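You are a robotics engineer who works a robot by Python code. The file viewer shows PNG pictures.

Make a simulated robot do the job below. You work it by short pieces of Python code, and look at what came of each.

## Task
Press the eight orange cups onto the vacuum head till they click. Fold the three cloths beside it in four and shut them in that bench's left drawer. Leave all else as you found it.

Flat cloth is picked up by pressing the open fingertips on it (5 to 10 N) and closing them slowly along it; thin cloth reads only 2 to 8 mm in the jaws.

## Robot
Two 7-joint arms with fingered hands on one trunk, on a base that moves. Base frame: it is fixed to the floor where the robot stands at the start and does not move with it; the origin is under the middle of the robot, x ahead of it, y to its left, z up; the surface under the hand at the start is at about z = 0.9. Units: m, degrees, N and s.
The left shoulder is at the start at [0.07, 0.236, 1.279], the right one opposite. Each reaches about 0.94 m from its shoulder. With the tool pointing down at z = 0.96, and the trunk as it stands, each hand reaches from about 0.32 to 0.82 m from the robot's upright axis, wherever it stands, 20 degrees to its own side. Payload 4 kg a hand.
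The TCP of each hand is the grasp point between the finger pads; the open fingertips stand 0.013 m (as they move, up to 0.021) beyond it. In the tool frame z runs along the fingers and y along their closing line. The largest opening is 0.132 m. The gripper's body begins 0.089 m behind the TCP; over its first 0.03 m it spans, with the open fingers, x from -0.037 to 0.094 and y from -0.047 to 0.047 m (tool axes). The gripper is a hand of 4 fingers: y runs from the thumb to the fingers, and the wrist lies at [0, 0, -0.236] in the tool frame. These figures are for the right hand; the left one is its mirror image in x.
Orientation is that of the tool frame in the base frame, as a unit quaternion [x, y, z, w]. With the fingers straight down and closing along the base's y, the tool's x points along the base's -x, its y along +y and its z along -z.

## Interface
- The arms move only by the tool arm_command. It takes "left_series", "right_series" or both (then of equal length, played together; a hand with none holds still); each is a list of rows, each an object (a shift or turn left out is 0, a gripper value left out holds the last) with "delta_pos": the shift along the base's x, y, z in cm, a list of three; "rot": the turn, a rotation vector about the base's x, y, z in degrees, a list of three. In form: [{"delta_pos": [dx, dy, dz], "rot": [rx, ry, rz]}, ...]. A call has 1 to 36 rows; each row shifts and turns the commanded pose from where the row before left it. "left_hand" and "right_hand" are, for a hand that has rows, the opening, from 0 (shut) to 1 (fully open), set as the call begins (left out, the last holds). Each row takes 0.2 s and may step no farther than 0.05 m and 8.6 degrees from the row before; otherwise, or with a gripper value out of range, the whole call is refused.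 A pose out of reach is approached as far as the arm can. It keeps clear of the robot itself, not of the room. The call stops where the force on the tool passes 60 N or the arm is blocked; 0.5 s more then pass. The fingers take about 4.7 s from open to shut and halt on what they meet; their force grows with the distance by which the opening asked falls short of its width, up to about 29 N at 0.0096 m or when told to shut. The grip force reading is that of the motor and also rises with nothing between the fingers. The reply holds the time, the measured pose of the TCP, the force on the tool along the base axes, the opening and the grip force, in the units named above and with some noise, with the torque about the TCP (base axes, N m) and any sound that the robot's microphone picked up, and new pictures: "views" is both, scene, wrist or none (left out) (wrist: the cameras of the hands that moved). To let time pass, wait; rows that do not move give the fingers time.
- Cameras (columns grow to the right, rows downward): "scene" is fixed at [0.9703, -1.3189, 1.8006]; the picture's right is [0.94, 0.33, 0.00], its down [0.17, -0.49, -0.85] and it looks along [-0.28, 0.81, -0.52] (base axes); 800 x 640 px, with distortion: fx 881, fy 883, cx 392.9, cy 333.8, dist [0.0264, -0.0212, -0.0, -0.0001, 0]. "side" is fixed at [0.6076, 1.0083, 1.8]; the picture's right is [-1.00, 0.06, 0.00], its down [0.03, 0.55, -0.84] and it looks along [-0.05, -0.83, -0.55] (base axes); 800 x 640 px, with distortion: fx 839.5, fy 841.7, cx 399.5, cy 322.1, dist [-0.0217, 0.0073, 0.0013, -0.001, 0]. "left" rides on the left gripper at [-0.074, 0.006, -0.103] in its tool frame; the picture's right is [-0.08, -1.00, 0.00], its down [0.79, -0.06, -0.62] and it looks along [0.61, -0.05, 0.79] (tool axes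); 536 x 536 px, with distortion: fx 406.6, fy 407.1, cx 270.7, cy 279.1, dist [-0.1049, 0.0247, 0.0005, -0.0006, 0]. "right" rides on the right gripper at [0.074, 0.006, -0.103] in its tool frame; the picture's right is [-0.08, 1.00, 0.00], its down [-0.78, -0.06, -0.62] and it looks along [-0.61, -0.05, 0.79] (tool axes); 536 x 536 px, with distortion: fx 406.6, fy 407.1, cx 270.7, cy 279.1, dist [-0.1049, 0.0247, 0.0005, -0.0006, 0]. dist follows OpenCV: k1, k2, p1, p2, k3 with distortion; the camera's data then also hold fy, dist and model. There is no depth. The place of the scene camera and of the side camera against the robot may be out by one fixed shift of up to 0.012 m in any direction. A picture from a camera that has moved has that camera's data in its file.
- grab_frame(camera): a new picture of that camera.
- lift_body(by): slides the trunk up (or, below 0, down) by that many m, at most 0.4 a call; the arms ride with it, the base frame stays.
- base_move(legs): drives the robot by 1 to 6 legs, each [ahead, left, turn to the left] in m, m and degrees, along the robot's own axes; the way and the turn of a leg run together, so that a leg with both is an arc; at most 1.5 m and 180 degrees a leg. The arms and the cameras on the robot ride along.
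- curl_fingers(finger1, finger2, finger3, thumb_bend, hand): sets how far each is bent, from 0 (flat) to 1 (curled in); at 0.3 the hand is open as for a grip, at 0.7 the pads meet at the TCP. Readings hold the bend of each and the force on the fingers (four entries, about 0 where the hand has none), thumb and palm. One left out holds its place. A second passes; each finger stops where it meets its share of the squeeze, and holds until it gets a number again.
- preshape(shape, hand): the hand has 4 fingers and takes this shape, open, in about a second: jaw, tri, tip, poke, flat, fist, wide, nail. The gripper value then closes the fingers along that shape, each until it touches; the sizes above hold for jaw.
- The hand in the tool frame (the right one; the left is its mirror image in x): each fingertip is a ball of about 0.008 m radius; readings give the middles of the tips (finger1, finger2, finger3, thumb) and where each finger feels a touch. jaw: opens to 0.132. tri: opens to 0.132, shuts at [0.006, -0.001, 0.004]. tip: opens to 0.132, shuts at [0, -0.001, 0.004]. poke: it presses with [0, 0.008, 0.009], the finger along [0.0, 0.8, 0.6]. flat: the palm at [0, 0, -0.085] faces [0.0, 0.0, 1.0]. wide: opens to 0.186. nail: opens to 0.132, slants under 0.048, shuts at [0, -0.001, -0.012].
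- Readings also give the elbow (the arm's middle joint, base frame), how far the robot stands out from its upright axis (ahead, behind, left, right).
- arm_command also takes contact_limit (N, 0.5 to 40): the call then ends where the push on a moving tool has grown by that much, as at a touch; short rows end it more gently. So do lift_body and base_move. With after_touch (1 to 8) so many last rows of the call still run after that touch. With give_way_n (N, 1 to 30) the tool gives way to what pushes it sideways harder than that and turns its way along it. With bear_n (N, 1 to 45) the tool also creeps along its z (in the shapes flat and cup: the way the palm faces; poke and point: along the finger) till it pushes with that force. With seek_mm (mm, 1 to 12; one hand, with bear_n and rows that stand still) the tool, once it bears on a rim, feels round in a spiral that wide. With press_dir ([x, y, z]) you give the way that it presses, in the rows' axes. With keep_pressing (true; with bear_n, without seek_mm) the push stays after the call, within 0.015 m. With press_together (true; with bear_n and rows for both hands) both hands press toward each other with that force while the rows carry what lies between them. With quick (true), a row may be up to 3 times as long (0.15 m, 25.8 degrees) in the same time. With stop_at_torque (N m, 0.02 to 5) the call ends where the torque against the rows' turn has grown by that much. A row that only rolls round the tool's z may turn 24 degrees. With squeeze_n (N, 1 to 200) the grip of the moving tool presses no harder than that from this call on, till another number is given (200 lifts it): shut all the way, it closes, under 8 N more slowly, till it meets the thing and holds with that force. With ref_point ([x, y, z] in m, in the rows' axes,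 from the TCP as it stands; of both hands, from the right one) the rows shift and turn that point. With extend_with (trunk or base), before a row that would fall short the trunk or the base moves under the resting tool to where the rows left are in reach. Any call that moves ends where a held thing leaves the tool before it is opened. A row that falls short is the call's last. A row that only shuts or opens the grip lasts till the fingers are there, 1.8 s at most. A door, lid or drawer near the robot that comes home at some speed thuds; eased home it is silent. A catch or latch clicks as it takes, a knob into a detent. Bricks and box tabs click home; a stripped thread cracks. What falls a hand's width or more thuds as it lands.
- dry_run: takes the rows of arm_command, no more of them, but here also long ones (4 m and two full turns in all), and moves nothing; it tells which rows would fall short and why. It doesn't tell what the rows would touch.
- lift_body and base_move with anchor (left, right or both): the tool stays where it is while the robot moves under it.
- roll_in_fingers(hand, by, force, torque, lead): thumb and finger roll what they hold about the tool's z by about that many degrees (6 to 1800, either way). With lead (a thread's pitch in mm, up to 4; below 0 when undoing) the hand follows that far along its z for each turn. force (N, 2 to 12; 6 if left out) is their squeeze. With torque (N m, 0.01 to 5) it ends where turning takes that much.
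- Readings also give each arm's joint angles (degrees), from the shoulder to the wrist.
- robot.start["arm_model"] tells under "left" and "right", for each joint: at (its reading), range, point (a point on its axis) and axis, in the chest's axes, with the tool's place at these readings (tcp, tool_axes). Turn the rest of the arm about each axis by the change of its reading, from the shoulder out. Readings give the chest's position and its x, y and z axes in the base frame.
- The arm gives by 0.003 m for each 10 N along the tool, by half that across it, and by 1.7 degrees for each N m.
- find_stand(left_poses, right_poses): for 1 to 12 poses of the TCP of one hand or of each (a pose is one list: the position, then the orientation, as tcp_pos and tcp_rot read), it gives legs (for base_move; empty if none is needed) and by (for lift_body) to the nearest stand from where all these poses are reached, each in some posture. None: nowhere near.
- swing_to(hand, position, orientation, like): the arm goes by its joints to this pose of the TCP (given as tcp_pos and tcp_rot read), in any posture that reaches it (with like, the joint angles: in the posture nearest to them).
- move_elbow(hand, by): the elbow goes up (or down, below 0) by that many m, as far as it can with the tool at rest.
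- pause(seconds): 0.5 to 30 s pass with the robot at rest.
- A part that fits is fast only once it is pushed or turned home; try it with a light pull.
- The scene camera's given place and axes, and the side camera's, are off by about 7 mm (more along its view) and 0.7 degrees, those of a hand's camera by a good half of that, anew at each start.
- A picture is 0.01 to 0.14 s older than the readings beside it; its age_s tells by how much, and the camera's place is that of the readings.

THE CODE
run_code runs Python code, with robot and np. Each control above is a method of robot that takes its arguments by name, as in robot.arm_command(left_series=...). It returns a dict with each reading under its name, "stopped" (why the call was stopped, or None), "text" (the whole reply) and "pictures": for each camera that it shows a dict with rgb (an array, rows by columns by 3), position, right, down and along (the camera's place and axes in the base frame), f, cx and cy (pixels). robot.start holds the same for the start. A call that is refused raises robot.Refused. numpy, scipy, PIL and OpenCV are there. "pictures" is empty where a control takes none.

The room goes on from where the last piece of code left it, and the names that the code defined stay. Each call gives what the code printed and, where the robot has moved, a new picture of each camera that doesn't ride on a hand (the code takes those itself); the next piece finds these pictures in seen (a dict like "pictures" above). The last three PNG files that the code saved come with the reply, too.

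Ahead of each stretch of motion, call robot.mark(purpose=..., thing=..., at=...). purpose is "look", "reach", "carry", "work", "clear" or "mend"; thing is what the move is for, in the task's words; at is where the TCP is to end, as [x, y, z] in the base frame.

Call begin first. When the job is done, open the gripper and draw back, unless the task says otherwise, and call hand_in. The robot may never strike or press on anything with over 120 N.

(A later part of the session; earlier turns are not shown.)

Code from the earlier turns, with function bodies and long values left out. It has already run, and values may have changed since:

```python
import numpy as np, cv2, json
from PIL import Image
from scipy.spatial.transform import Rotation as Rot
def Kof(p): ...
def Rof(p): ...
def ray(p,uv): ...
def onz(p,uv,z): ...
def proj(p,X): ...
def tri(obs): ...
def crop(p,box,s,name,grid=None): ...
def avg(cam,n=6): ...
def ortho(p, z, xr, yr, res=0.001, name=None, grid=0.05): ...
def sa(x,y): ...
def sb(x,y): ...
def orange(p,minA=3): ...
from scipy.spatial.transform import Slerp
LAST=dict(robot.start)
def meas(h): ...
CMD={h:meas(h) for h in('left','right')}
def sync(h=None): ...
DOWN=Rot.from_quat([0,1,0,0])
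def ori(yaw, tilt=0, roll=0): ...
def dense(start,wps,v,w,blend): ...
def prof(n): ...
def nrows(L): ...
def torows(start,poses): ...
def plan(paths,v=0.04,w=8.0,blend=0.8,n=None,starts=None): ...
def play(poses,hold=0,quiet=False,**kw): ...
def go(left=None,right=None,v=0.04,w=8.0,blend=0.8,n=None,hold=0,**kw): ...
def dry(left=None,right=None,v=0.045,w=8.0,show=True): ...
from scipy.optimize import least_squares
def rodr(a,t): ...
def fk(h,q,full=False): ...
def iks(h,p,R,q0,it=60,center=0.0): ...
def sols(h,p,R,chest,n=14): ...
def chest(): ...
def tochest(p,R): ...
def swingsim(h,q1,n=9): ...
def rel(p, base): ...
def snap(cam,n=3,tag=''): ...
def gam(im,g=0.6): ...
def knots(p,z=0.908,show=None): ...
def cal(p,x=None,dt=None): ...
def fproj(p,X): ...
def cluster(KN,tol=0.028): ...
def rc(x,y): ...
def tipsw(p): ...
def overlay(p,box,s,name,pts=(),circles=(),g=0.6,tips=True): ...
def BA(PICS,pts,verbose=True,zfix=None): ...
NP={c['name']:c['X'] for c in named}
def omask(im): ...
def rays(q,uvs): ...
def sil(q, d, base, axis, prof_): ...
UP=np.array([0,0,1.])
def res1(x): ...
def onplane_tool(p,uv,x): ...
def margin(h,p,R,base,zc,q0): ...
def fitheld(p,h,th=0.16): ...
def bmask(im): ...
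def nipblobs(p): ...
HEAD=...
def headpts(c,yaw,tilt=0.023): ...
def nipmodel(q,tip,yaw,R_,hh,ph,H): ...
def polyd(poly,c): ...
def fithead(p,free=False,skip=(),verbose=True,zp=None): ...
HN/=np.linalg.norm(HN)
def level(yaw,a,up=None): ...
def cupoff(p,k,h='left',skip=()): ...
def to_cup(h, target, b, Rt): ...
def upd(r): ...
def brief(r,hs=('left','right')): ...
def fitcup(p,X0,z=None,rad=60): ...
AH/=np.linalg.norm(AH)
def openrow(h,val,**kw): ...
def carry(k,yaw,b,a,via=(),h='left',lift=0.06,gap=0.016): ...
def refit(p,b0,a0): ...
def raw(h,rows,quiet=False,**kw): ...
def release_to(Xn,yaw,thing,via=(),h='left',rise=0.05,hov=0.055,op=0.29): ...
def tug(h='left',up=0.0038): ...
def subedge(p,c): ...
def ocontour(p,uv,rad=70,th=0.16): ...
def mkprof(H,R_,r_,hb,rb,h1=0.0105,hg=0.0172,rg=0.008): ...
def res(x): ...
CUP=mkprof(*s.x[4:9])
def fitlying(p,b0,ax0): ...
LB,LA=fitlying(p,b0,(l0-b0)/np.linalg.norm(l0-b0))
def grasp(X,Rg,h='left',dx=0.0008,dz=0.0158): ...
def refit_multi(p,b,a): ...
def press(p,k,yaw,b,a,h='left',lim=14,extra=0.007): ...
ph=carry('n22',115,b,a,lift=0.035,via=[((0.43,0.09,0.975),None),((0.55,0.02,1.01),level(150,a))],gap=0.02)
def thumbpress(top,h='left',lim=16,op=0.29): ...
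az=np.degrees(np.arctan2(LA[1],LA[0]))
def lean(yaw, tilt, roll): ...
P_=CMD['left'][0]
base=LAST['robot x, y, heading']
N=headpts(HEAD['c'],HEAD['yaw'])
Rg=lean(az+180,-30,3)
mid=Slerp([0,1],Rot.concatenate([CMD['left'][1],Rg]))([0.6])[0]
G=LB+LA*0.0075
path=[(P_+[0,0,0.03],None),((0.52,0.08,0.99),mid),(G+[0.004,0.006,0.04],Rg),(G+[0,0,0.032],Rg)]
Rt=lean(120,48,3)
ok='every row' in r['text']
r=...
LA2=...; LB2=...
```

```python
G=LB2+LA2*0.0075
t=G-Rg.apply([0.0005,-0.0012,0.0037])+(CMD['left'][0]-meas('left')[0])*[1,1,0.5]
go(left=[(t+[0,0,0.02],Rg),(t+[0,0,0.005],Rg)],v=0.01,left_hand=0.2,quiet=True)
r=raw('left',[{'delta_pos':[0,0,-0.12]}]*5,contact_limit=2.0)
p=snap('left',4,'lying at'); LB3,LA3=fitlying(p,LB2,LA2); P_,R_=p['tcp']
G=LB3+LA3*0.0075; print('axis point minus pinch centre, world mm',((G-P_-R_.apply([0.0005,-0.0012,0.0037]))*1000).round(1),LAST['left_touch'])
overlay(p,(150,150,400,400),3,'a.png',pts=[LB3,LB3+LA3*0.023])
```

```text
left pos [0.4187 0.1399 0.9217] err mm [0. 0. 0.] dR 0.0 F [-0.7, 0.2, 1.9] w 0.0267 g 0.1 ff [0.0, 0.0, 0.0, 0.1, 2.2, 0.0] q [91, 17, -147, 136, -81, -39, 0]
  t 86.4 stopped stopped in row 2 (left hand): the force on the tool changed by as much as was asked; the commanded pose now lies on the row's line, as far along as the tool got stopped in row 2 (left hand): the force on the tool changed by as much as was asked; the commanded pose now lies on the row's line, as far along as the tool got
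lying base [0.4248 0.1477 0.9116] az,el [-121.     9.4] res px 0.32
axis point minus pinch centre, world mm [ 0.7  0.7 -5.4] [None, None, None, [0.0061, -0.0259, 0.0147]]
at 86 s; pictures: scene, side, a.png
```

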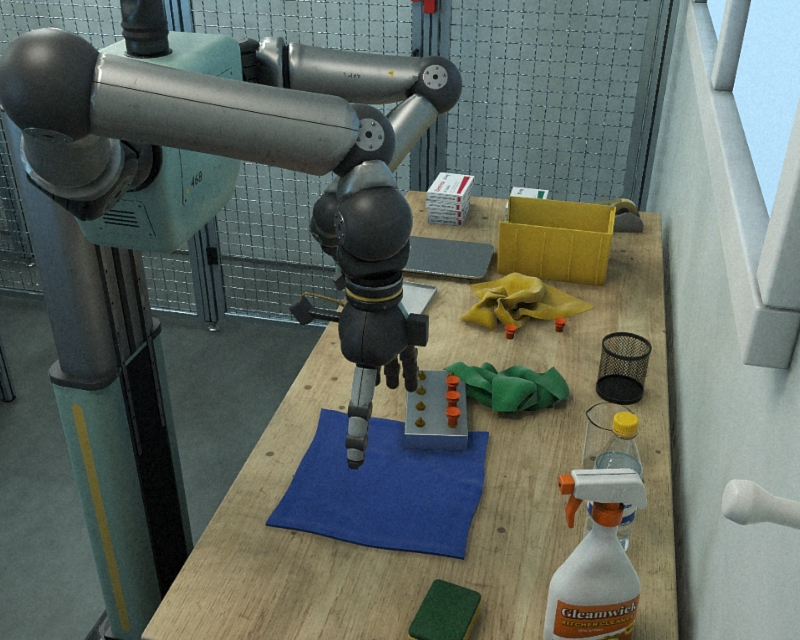

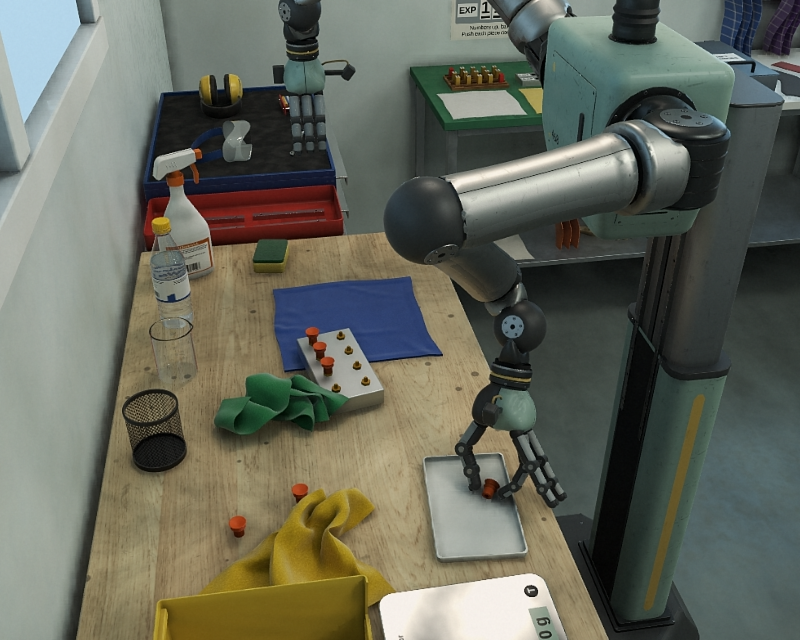

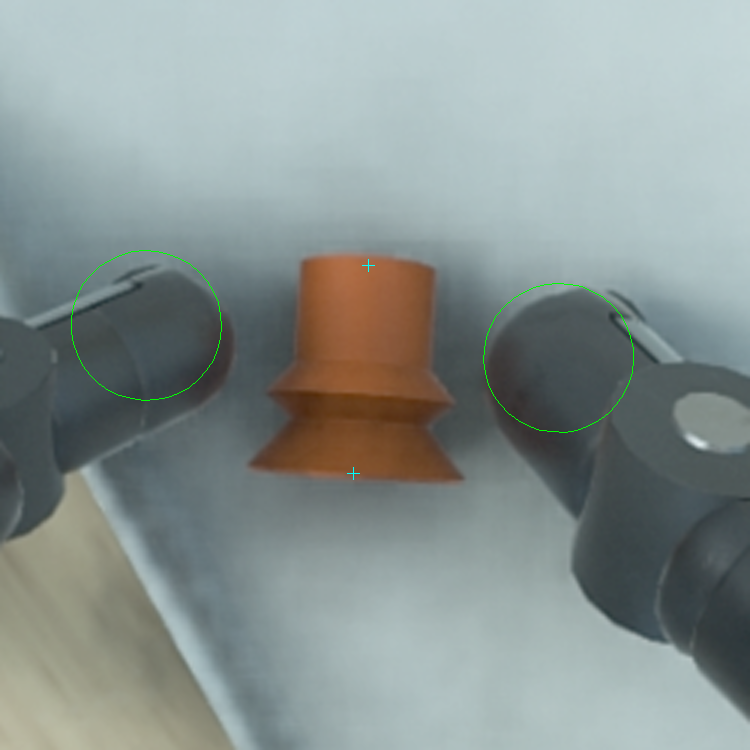

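```python
Rg0=lean(az+180,-30,-0.5); P_,R_=CMD['left']
go(left=[(P_+[0.0005,0.0005,-0.0019],Rg0)],n=2,quiet=True)
r=go(left=[(None,None)],n=1,hold=6,left_hand=0.0,squeeze_n=6); print(LAST['left_touch'])
pg=snap('left',4,'lying held')
if 0.008<LAST['left_width']<0.02:
    go(left=[(CMD['left'][0]+[0.006,0.004,0.028],None)],v=0.01)
pg2=snap('left',4,'lying lifted')
Image.fromarray(np.hstack([overlay(p_,(170,180,370,380),3,None) for p_ in(pg,pg2)])).save('a.png')
for p_ in(pg,pg2):
    P_,R_=p_['tcp']; bb,aa=fitlying(p_,LB3+(P_-pg['tcp'][0]),LA3); b=R_.inv().apply(bb-P_); a=R_.inv().apply(aa); print(b.round(4),a.round(3),(b+a*0.007).round(4))
```

```text
left pos [0.4199 0.1403 0.9198] err mm [-0.7  0.1  0. ] dR 0.2 F [0.2, 0.0, 1.1] w 0.0111 g 2.8 ff [0.1, 2.8, 0.1, 0.0, 4.4, 0.0] q [89, 18, -147, 137, -83, -45, 4]
  t 89.9 stopped None 
[None, [0.002, 0.0079, 0.0049], None, [0.0033, -0.0108, 0.0072]]
left pos [0.4259 0.1446 0.9474] err mm [-0.7 -0.2  0.4] dR 0.3 F [-0.4, 0.1, -0.6] w 0.0111 g 2.7 ff [0.0, 2.9, 0.0, 0.0, 2.9, 0.0] q [95, 20, -147, 141, -83, -42, 3]
  t 91.5 stopped None 
lying base [0.4254 0.1442 0.9118] az,el [-128.1    6.8] res px 0.37
[-0.0013 -0.0027  0.01  ] [ 0.793  0.127 -0.596] [ 0.0042 -0.0018  0.0059]
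lying base [0.4313 0.1487 0.9396] az,el [-126.6    6.6] res px 0.24
[-0.0015 -0.0024  0.0099] [ 0.8    0.1   -0.592] [ 0.0041 -0.0017  0.0058]
at 92 s; pictures: scene, side, a.png
```

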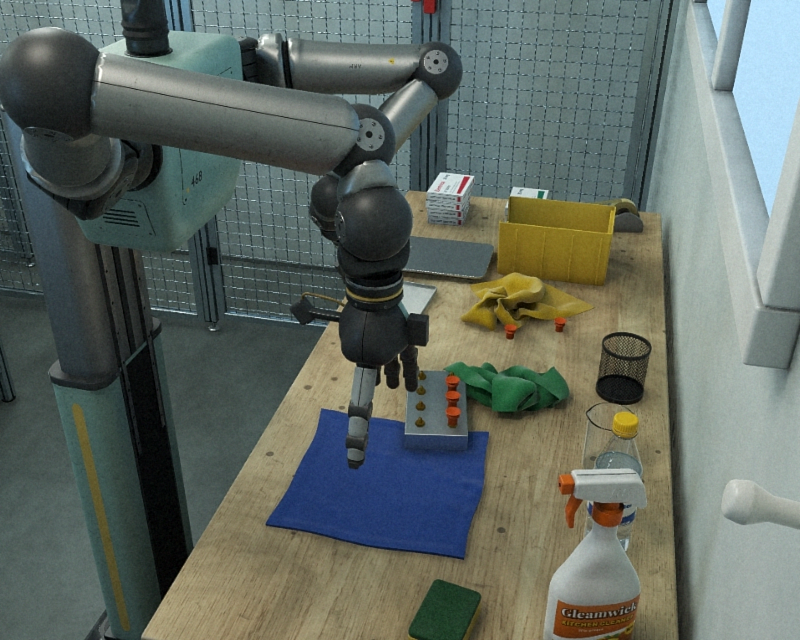

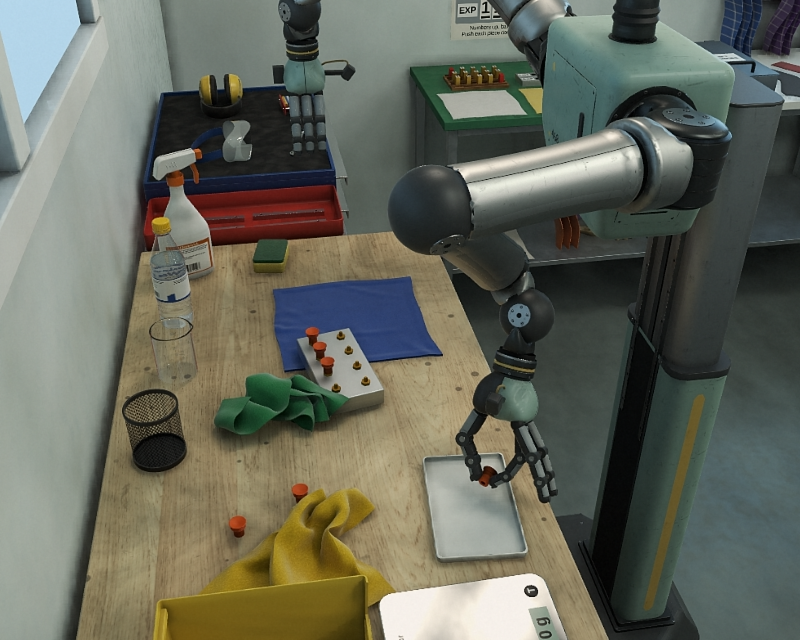

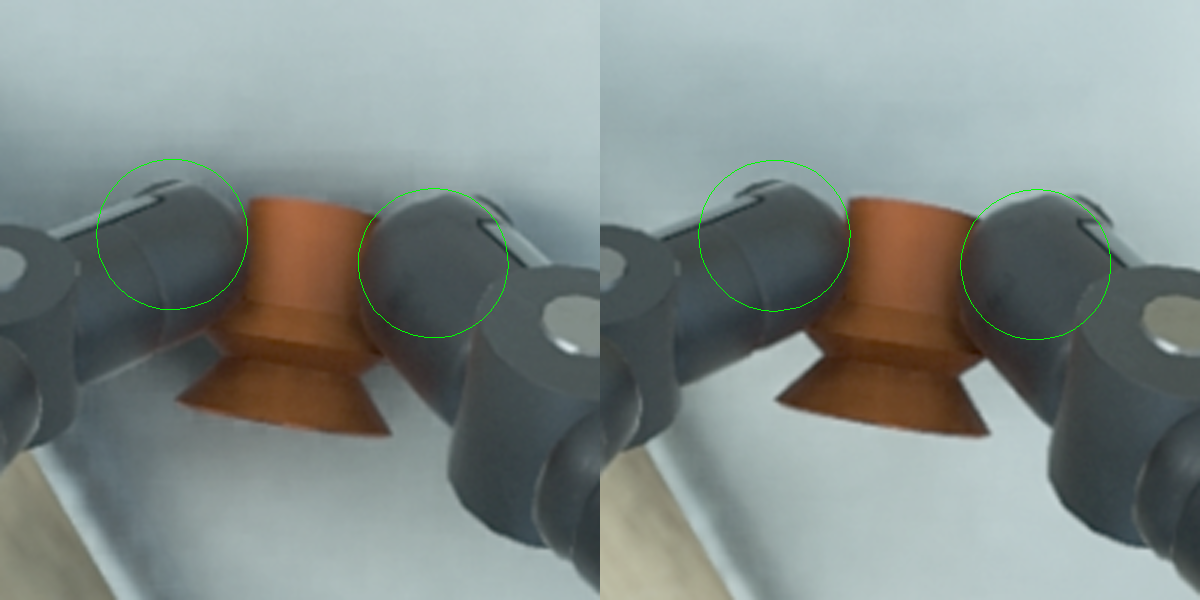

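```python
def nipd(q,tip,yaw,R_,hh,ph,H,c):
    t=yaw+ph+np.arange(6)*np.pi/3; hx=np.stack([np.cos(t),np.sin(t),0*t],1)*R_
    t=np.arange(16)*np.pi/8; cr=np.stack([np.cos(t),np.sin(t),0*t],1); out=[]
    for pts in(np.vstack([tip+hx-HN*H,tip+hx-HN*(H-hh)]),np.vstack([tip+cr*0.0021,tip+cr*0.0033-HN*0.003,tip+cr*0.003-HN*(H-hh)])):
        uv=fproj(q,pts); out.append(polyd(uv[cv2.convexHull(uv.astype(np.float32),returnPoints=False)[:,0]],c))
    return np.min(out,0)
def fithead(p,skip=(),verbose=True,sol=0.8,tol=42):
    q=cal(p); bl=nipblobs(p); N=headpts(HEAD['c'],HEAD['yaw']); use={}
    for k,X in N.items():
        if k in skip or k in DONE or not bl: continue
        uv=fproj(q,X-[0,0,0.009])[0]; b=min(bl,key=lambda b:np.linalg.norm(b[0]-uv))
        if np.linalg.norm(b[0]-uv)<tol and b[3]>sol and b[2]>300:
            c=subedge(p,b[1])
            if len(c)>0.5*len(b[1]): use[k]=c[::4]
    xs=np.array([.001]*3+[.01])
    def res(x):
        N=headpts(x[:3],x[3]); o=[nipd(q,N[k],x[3],HEAD['R'],HEAD['hh'],0,HEAD['H'],c) for k,c in use.items()]
        if len(use)<2: o.append(np.ones(40)*(x[3]-HEAD['yaw'])/0.005)
        return np.concatenate(o)
    x0=np.r_[HEAD['c'],HEAD['yaw']]
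    s=least_squares(lambda y:res(x0+(y-1)*xs),np.ones(4),loss='soft_l1',f_scale=0.5,diff_step=1e-3)
    s=least_squares(lambda y:res(x0+(y-1)*xs),s.x,loss='cauchy',f_scale=0.5,diff_step=1e-3)
    x=x0+(s.x-1)*xs
    if verbose: print('head',list(use),x.round(4),'res px',round(np.median(np.abs(s.fun)),2))
    return x,use
DONE=['n42','n32','n22']
x,use=fithead(ph)
def partlevel(yaw,a,maxtilt):
    ang=np.degrees(np.arctan2(a[0],-a[2])); a2=Rot.from_euler('y',max(0,ang-maxtilt),degrees=True).apply(a)
    R1=Rot.from_euler('z',yaw,degrees=True)*DOWN*Rot.from_euler('y',min(ang,maxtilt),degrees=True)
    v=R1.apply(a2); ax=np.cross(v,HN); s_=np.linalg.norm(ax); return Rot.from_rotvec(ax/s_*np.arcsin(s_))*R1
Rt=partlevel(120,a,51); print('residual tilt',np.degrees(np.arccos(Rt.apply(a)@HN)))
N=headpts(HEAD['c'],HEAD['yaw']); tgt=N['n11']+HN*0.022-Rt.apply(b)
path=[((0.46,0.125,0.97),lean(az+180,-22,0)),((0.52,0.02,1.02),lean(85,15,3)),(tgt+[0,0,0.035],Rt),(tgt,Rt)]
r=dry(left=path+[(tgt-[0,0,0.03],Rt)],show=False); print(r['text'].split('\n')[0][:200])
if 'every row' in r['text']:
    robot.mark(purpose='carry',thing='orange cup to the vacuum head',at=(tgt-[0,0,0.027]).round(3).tolist())
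    go(left=path,v=0.035,hold=1)
    ph=snap('left',6,'n11 hover'); overlay(ph,(0,0,536,536),2,'a.png',pts=list(N.values()),tips=False)
```

```text
head ['n11', 'n12', 'n21'] [ 0.6384 -0.1595  0.9473  0.2914] res px 0.34
residual tilt 2.4651394951054915
every row is in reach
left pos [ 0.5892 -0.0962  0.9744] err mm [-0.3  0.8  0.5] dR 0.5 F [-2.3, 0.1, -1.7] w 0.0096 g 2.9 ff [0.1, 3.1, 0.0, 0.0, 3.1, 0.0] q [72, 58, -113, 118, -10, -4, -21]
  t 96.3 stopped None
at 96 s; pictures: scene, side, a.png
```

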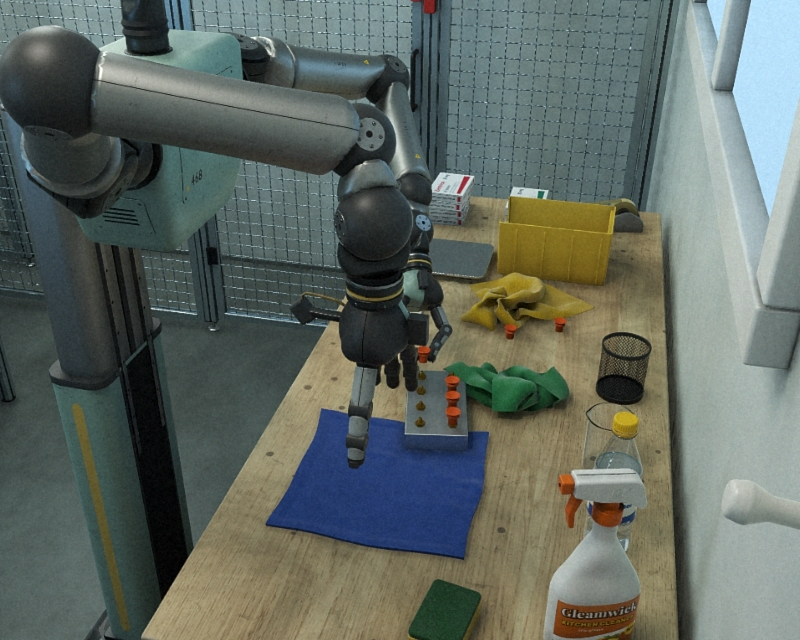

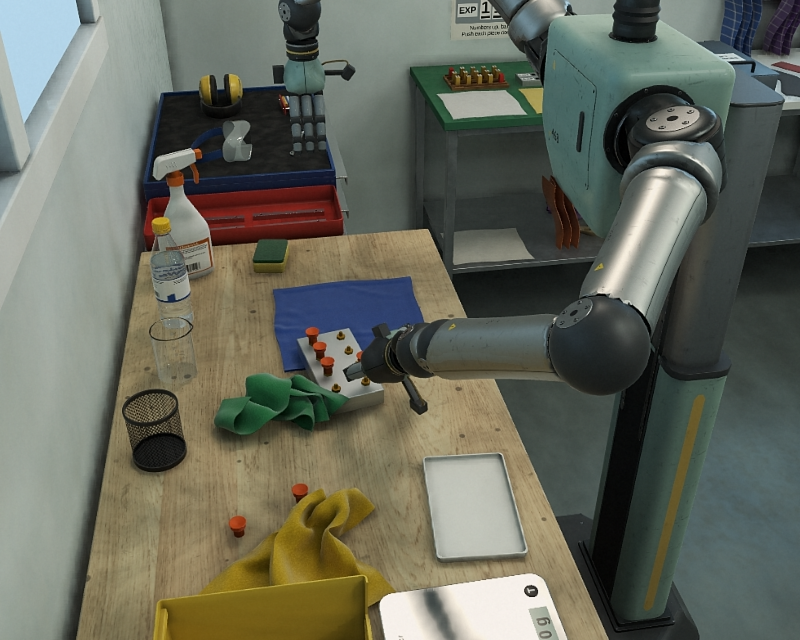

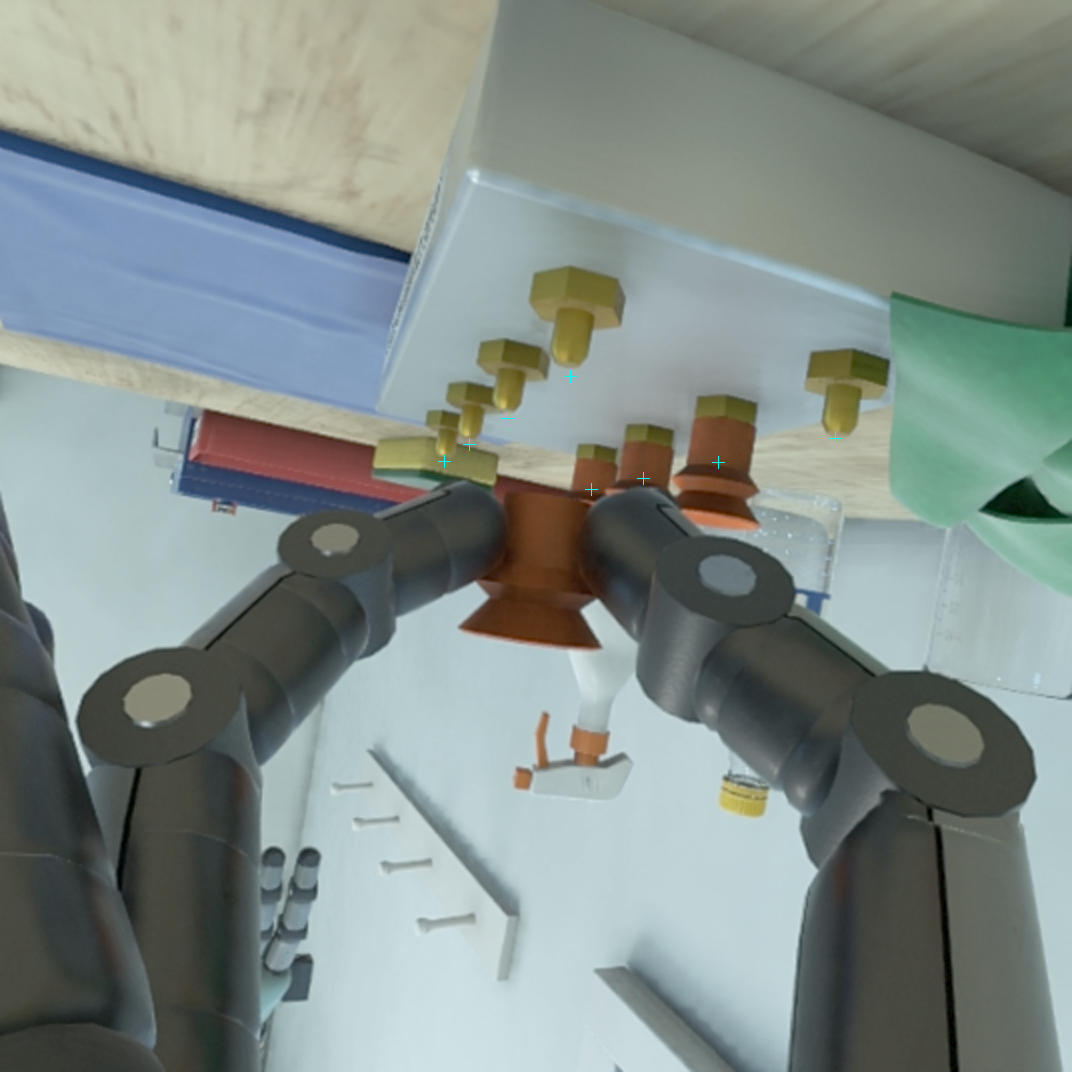

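```python
x,use=fithead(ph,skip=('n31','n41'),sol=0.7,tol=25)
def fitside(p,b0,a0,verbose=True):
    q=cal(p); P_,R_=p['tcp']; c=ocontour(p,fproj(q,P_+R_.apply(b0+a0*0.012))[0],rad=55,th=0.17)[::3]
    t=np.linspace(0,2*np.pi,40,endpoint=False); pr=[CUP[i] for i in(0,7,10,12,16,17)]
    def pose(x):
        a=Rot.from_rotvec([x[3]*a0[2],x[4],-x[3]*a0[0]]).apply(a0); return x[:3],a
    def dist(x,c):
        b,a=pose(x); b=P_+R_.apply(b); a=R_.apply(a); e1=np.cross(a,[1,0.3,0.1]); e1/=np.linalg.norm(e1); e2=np.cross(a,e1)
        ring=np.outer(np.cos(t),e1)+np.outer(np.sin(t),e2); out=[fproj(q,b+a*h_+r_*ring) for h_,r_ in pr]; ds=[]
        for u0,u1 in zip(out[:-1],out[1:]):
            u=np.vstack([u0,u1]); ds.append(polyd(u[cv2.convexHull(u.astype(np.float32),returnPoints=False)[:,0]],c))
        return np.min(ds,0)
    x=np.r_[b0,0,0]; xs=np.array([.001]*3+[.05,.05])
    for tol in(6,2,1):
        cc=c[np.abs(dist(x,c))<tol]; x1=x.copy()
        s=least_squares(lambda y:np.r_[dist(x1+(y-1)*xs,cc),(x1[4]+(y[4]-1)*xs[4])/0.03],np.ones(5),loss='soft_l1',f_scale=0.3,diff_step=1e-2,max_nfev=15); x=x1+(s.x-1)*xs
    b,a=pose(x)
    if verbose: print('held',b.round(4),a.round(3),len(cc),len(c),np.median(np.abs(s.fun)).round(2))
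    return b,a
import time; t0=time.time()
bb,aa=fitside(pg2,b,a); b1,a1=fitside(ph,bb,aa); print(time.time()-t0)
P_,R_=ph['tcp']; tip=headpts(x[:3],x[3])['n11']; print('bottom-tip',((P_+R_.apply(b1)-tip)*1000).round(1),np.degrees(np.arccos(R_.apply(a1)@HN)))
overlay(ph,(180,110,460,350),4,'a.png',pts=[tip,headpts(x[:3],x[3])['n12'],headpts(x[:3],x[3])['n21'],P_+R_.apply(b1),P_+R_.apply(b1+a1*0.0229)],tips=False)
```

```text
head ['n11', 'n12'] [ 0.626  -0.154   0.9474  0.2016] res px 0.62
held [-0.0015 -0.0023  0.0097] [ 0.785  0.106 -0.611] 160 214 0.1
held [-0.0028 -0.0028  0.0094] [ 0.765  0.082 -0.638] 134 262 0.09
0.3757784366607666
bottom-tip [ 7.  -8.5 20. ] 0.8517769161712061
at 96 s; pictures: a.png
```

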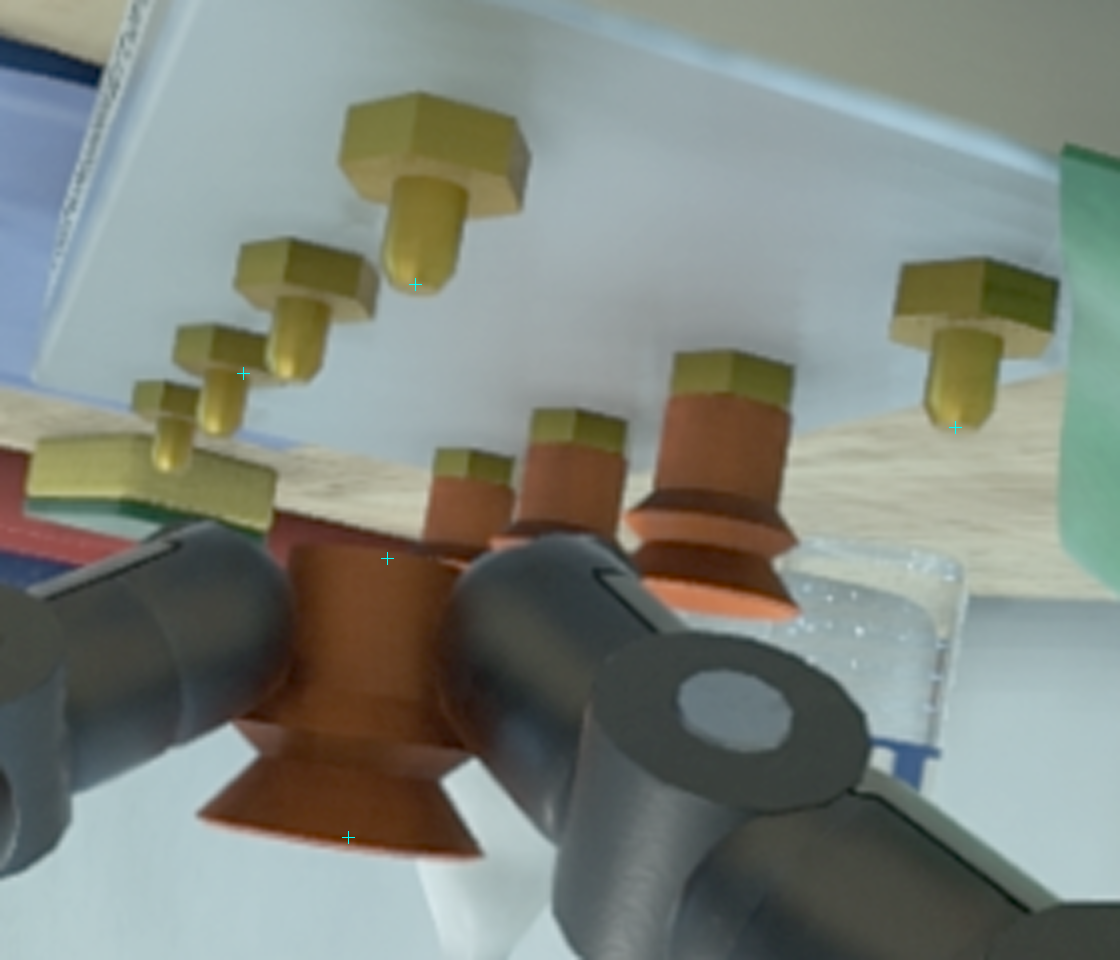

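```python
f=lambda x_,y_:(180+x_/4-.5,110+y_/4-.5)
V={'n11':(421,93),'n21':(292,237),'n31':(216,323),'n41':(166,380),'n12':(985,258),'n22':(730,350),'n32':(574,408),'n42':(470,448)}
T_={'n11':(414,288),'n21':(293,377),'n31':(219,433),'n41':(171,469),'n12':(960,426)}
q=cal(ph)
def res(x):
    N=headpts(x[:3],x[3],x[4]); v=np.array([np.cos(x[3]+np.radians(120)),np.sin(x[3]+np.radians(120)),0])*HEAD['R']
    return np.concatenate([fproj(q,N[k]-HN*x[5]+v)[0]-f(*uv) for k,uv in V.items()]+[fproj(q,N[k])[0]-f(*uv) for k,uv in T_.items()])
s=least_squares(res,np.r_[HEAD['c'],HEAD['yaw'],0.023,0.012],x_scale=[.001]*3+[.01,.01,.001],loss='soft_l1'); print(s.x.round(4),s.fun.round(1))
tip=headpts(s.x[:3],s.x[3],s.x[4])['n11']; print(tip,'bottom-tip',((P_+R_.apply(b1)-tip)*1000).round(1))
S=snap('scene',6); crop(S,(395,330,475,440),9,'a.png',10)
```

```text
[ 0.6366 -0.1576  0.945   0.2966  0.0166  0.0129] [-0.3  1.7 -0.5  1.2 -0.5  0.7 -0.5  0.3  0.1 -1.1  1.  -1.1  0.8 -1.1  0.1 -1.2  0.8  0.4  0.   0.6 -0.1  0.1 -0.4  0.1 -0.3 -2.1]
[ 0.59159363 -0.09926005  0.94420527] bottom-tip [ 2.  -0.9 21.9]
at 96 s; pictures: a.png
```

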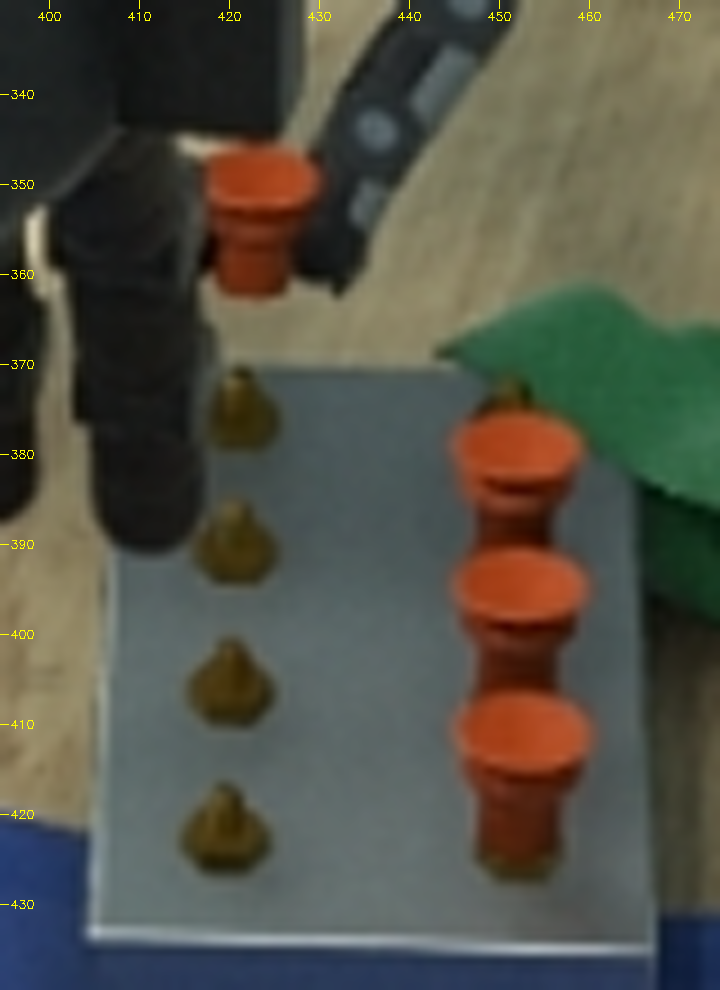

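```python
def headpts2(c,yaw,t1,t2):
    ex=np.array([np.cos(yaw),np.sin(yaw),t2]); ey=np.array([np.sin(yaw),-np.cos(yaw),t1])
    return {f'n{i+1}{j+1}':c+ey*0.046*(i-1.5)+ex*0.052*(j-0.5) for i in range(4) for j in range(2)}
def res(x):
    N=headpts2(x[:3],x[3],x[4],x[6]); v=np.array([np.cos(x[3]+np.radians(120)),np.sin(x[3]+np.radians(120)),0])*HEAD['R']
    return np.concatenate([fproj(q,N[k]-HN*x[5]+v)[0]-f(*uv) for k,uv in V.items()]+[fproj(q,N[k])[0]-f(*uv) for k,uv in T_.items()])
s=least_squares(res,np.r_[HEAD['c'],HEAD['yaw'],0.023,0.012,0],x_scale=[.001]*3+[.01,.01,.001,.01],loss='soft_l1'); print(s.x.round(4),s.fun.round(1))
N2=headpts2(s.x[:3],s.x[3],s.x[4],s.x[6]); tip=N2['n11']; print(tip,'bottom-tip',((P_+R_.apply(b1)-tip)*1000).round(1))
qs=cal(S); g=lambda x_,y_:np.array([395+x_/9-.5,330+y_/9-.5])
lipw=P_+R_.apply(b1+a1*0.0229)
print('held lip  pred-seen',(fproj(qs,lipw)[0]-g(261,175)).round(2))
for k,uv in dict(n22=(517,446),n32=(521,584),n42=(523,729)).items(): print(k,(fproj(qs,N2[k]+HN*(0.0229+0.0038-s.x[5]))[0]-g(*uv)).round(2))
for k,uv in dict(n11=(238,372),n21=(235,505),n31=(231,644),n41=(227,789)).items(): print(k,(fproj(qs,N2[k])[0]-g(*uv)).round(2))
print('px per mm',[(fproj(qs,lipw+np.eye(3)[i]*0.001)[0]-fproj(qs,lipw)[0]).round(2) for i in range(3)])
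```

```text
[ 0.6366 -0.1576  0.9455  0.2978  0.0183  0.0132  0.0076] [-0.3 -0.  -0.3  0.1 -0.3 -0.  -0.2 -0.2 -0.1  0.1  0.8  0.   0.7 -0.   0.1 -0.2  0.8 -0.3  0.1  0.3  0.   0.  -0.2  0.2 -0.7  0. ]
[ 0.59153216 -0.09926982  0.9439932 ] bottom-tip [ 2.1 -0.9 22.1]
held lip  pred-seen [ 0.92 -1.05]
n22 [ 1.38 -1.07]
n32 [ 1.37 -1.07]
n42 [ 1.61 -0.97]
n11 [ 1.75 -1.32]
n21 [ 1.69 -1.49]
n31 [ 1.72 -1.52]
n41 [ 1.72 -1.35]
px per mm [array([0.55, 0.1 ]), array([ 0.18, -0.29]), array([ 0.01, -0.49])]
at 96 s; pictures: none, as the robot has not moved
```

```python
off=P_+R_.apply(b1)-tip+[0.0004,0.00015,0]
t=CMD['left'][0]-off
robot.mark(purpose='carry',thing='orange cup onto its nipple',at=(t-[0,0,0.005]).round(3).tolist())
go(left=[(t+HN*0.008,None),(t+HN*0.003,None)],v=0.01,quiet=True)
z0=meas('left')[0][2]
r=raw('left',[{'delta_pos':list(-HN*0.15)}]*7,contact_limit=2.5); print(meas('left')[0][2]-z0,LAST['left_touch'])
p=snap('left',3,'placed'); overlay(p,(180,150,460,370),4,'a.png',pts=[tip],tips=False)
```

```text
left pos [ 0.5868 -0.0953  0.9452] err mm [-0.4  0.4  0.1] dR 0.4 F [0.3, 0.1, 0.7] w 0.0096 g 2.5 ff [0.1, 3.0, 0.0, 0.0, 3.1, 0.0] q [70, 56, -115, 115, -6, -4, -23]
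  t 98.9 stopped None 
-0.010499999999999954 [None, [0.0019, 0.0066, 0.0063], None, [0.0021, -0.0084, 0.0047]]
at 99 s; pictures: scene, side, a.png
```

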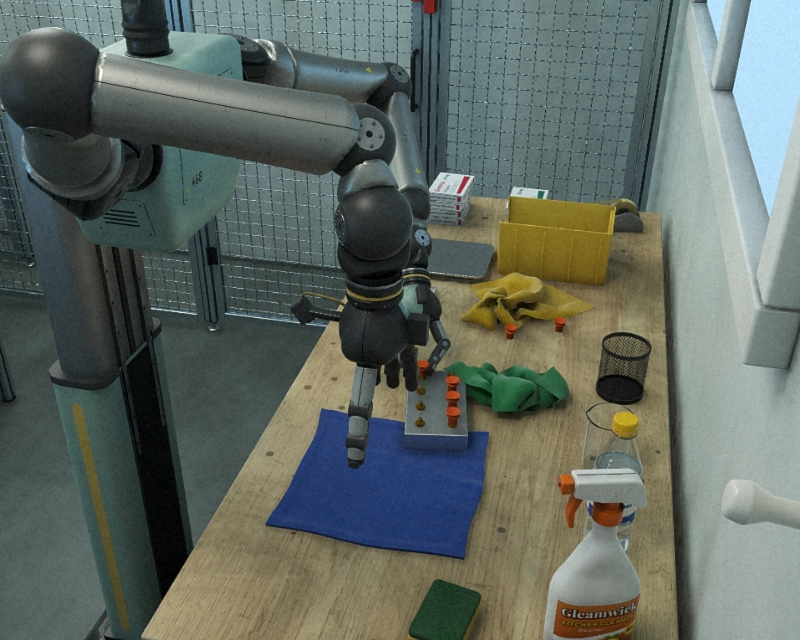

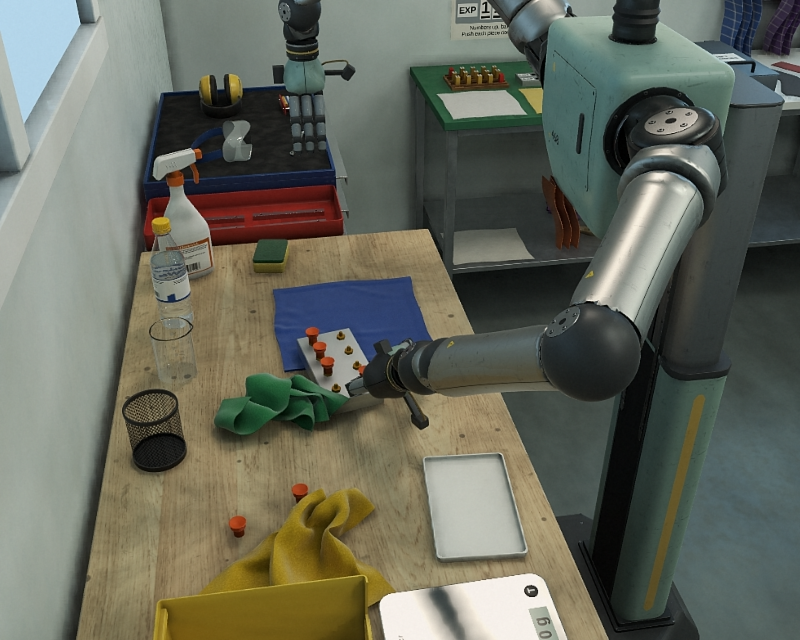

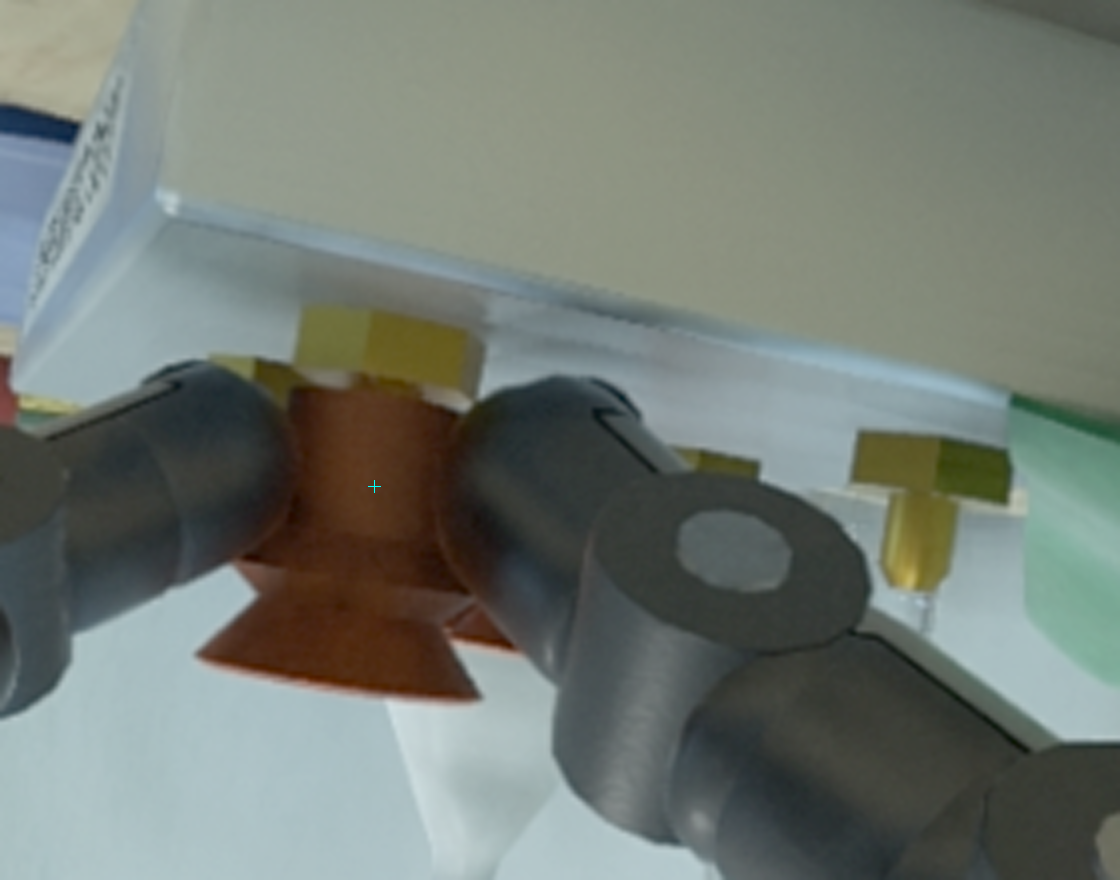

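```python
def thumbpress(top,Rp=None,h='left',lim=16,op=0.29,clear=0.0):
    r=openrow(h,op)
    P_,R_=CMD[h]; Rp=R_ if Rp is None else Rp
    th=np.array([0.0008,LAST[h+'_fingertips'][3][1]-0.002,0.0145])
    t=top+HN*0.003-Rp.apply(th)
    robot.mark(purpose='work',thing='press the orange cup onto the vacuum head till it clicks',at=(t-[0,0,0.006]).round(3).tolist())
    go(**{h:[((P_[0],P_[1],t[2]+0.006+clear),None),(t+[0,0,0.006+clear],Rp),(t,None)]},v=0.018,blend=0.35,quiet=True)
    z0=meas(h)[0][2]
    r=raw(h,[{'delta_pos':list(-HN*0.25)}]*7,contact_limit=lim); print('dz',round(meas(h)[0][2]-z0,4),LAST[h+'_touch']); return r
N=headpts(HEAD['c'],HEAD['yaw']); print(N['n11'])
r=thumbpress(N['n11']+HN*0.017+[-0.0008,0.0005,0],Rp=lean(125,8,4),clear=0.004)
p=snap('left',3,'pressed'); overlay(p,(150,100,450,400),3,'a.png',tips=False)
```

```text
[ 0.59361216 -0.10122476  0.9453548 ]
left pos [ 0.5648 -0.1186  0.9757] err mm [0. 0. 0.] dR 0.0 F [-0.2, 0.4, 3.7] w 0.0387 g 0.1 ff [0.0, 0.0, 0.1, 0.1, 3.3, 0.1] q [94, 24, -112, 113, -61, -6, 27]
  t 105.2 stopped stopped in row 7 (left hand): the force on the tool changed by as much as was asked; the commanded pose now lies on the row's line, as far along as the tool got heard: snap | stopped in row 7 (left hand): the force on the tool changed by as much as was asked; the commanded pose now lies on the row's line, as far along as the tool got
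dz -0.0062 [None, None, None, [-0.0059, -0.032, 0.0131]]
at 105 s; pictures: scene, side, a.png
```

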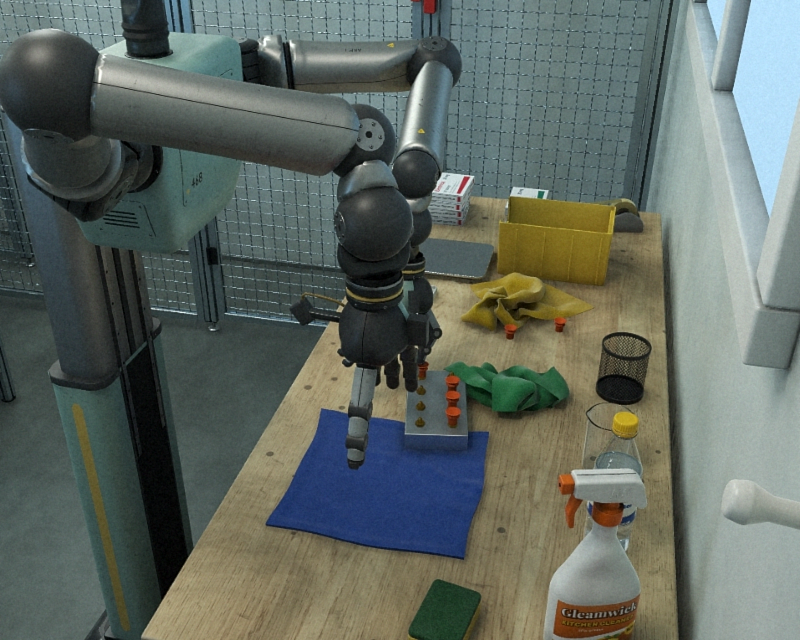

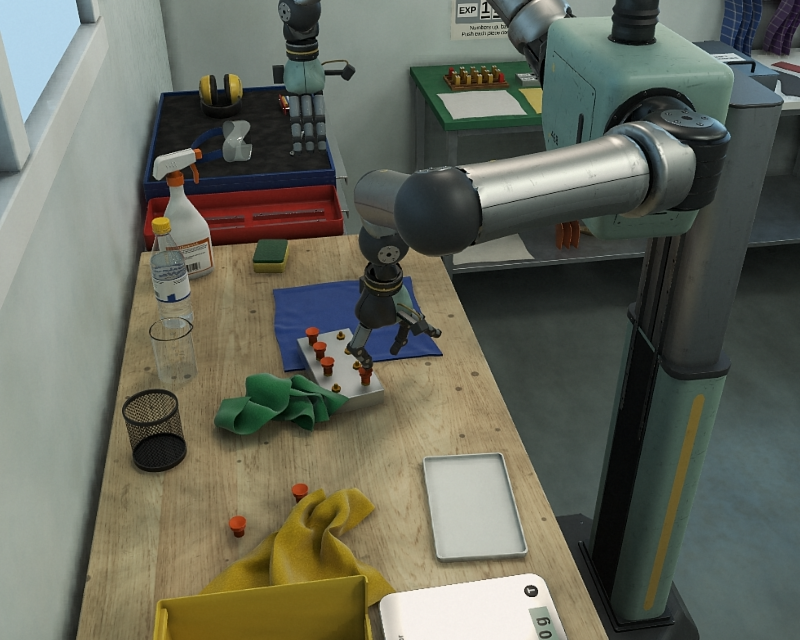

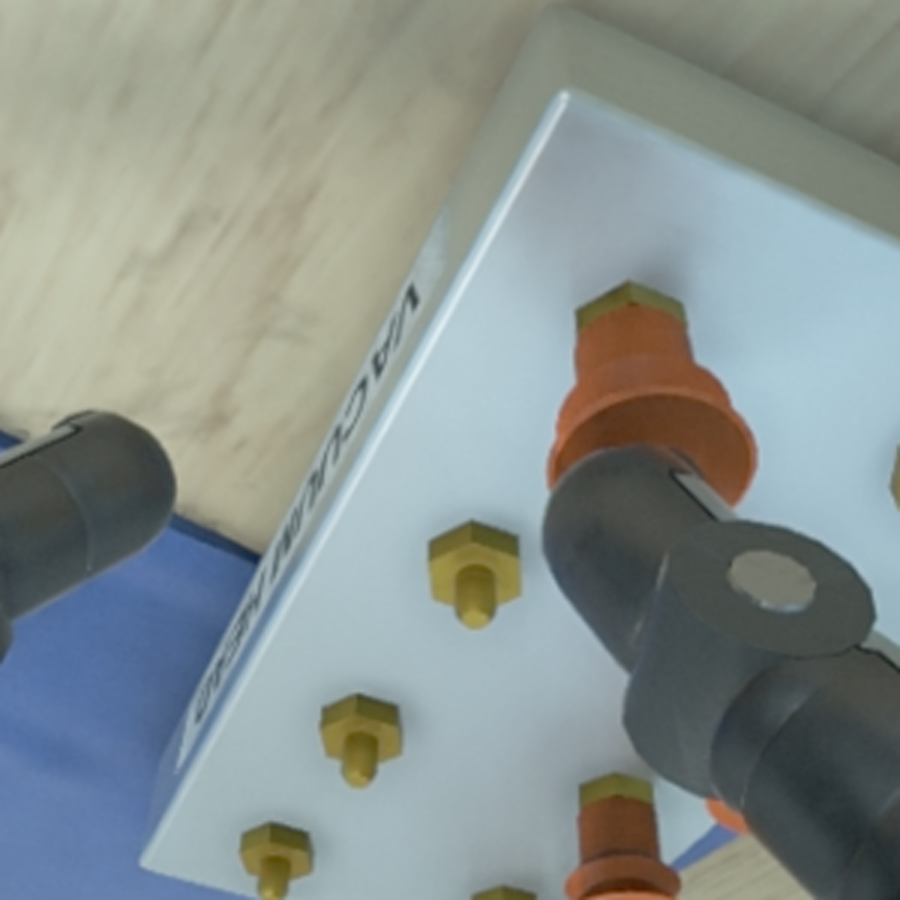

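```python
DONE.append('n11')
def reach_cup(Xn,yaw,thing,via=(),h='left',rise=0.035,hov=0.055,tilt=0):
    Rg=level(yaw,AH,UP) if not tilt else lean(yaw,tilt,4.5); P_=CMD[h][0]
    robot.mark(purpose='reach',thing=thing,at=[round(float(Xn[0]),3),round(float(Xn[1]),3),round(float(Xn[2])-0.007,3)])
    zb=Xn[2]-0.023
    path=[(P_+[0,0,rise],None)]+list(via)+[((Xn[0],Xn[1],zb+hov+0.045),Rg),((Xn[0],Xn[1],zb+hov),Rg)]
    r=dry(**{h:path+[((Xn[0],Xn[1],zb+0.014),Rg)]},show=False); assert 'every row' in r['text'],r['text'][:400]
    go(**{h:path},v=0.04,hold=1)
    p=snap(h,4,'hover'); X=fitcup(p,Xn); overlay(p,(0,0,536,536),1.6,'a.png',circles=[(X+[0,0,0.023],0.012),(X,0.0073)]); return p,X,Rg
p,X,Rg=reach_cup(NP['D']+[0.002,0.004,0],112,'orange cup beside the yellow cloth',via=[((0.62,0.0,1.02),lean(118,3,4))])
```

```text
left pos [0.6964 0.1303 0.9547] err mm [1.4 0.3 1.4] dR 0.7 F [0.7, -0.2, 0.2] w 0.0375 g 0.0 ff [0.0, 0.0, 0.0, 0.0, 0.1, 0.0] q [97, 33, -125, 76, -62, 17, -29]
  t 107.9 stopped None 
cup at [0.6945 0.1315 0.9012] res 0.044 vs guess mm [-3.2  1.   0. ]
at 108 s; pictures: scene, side, a.png
```

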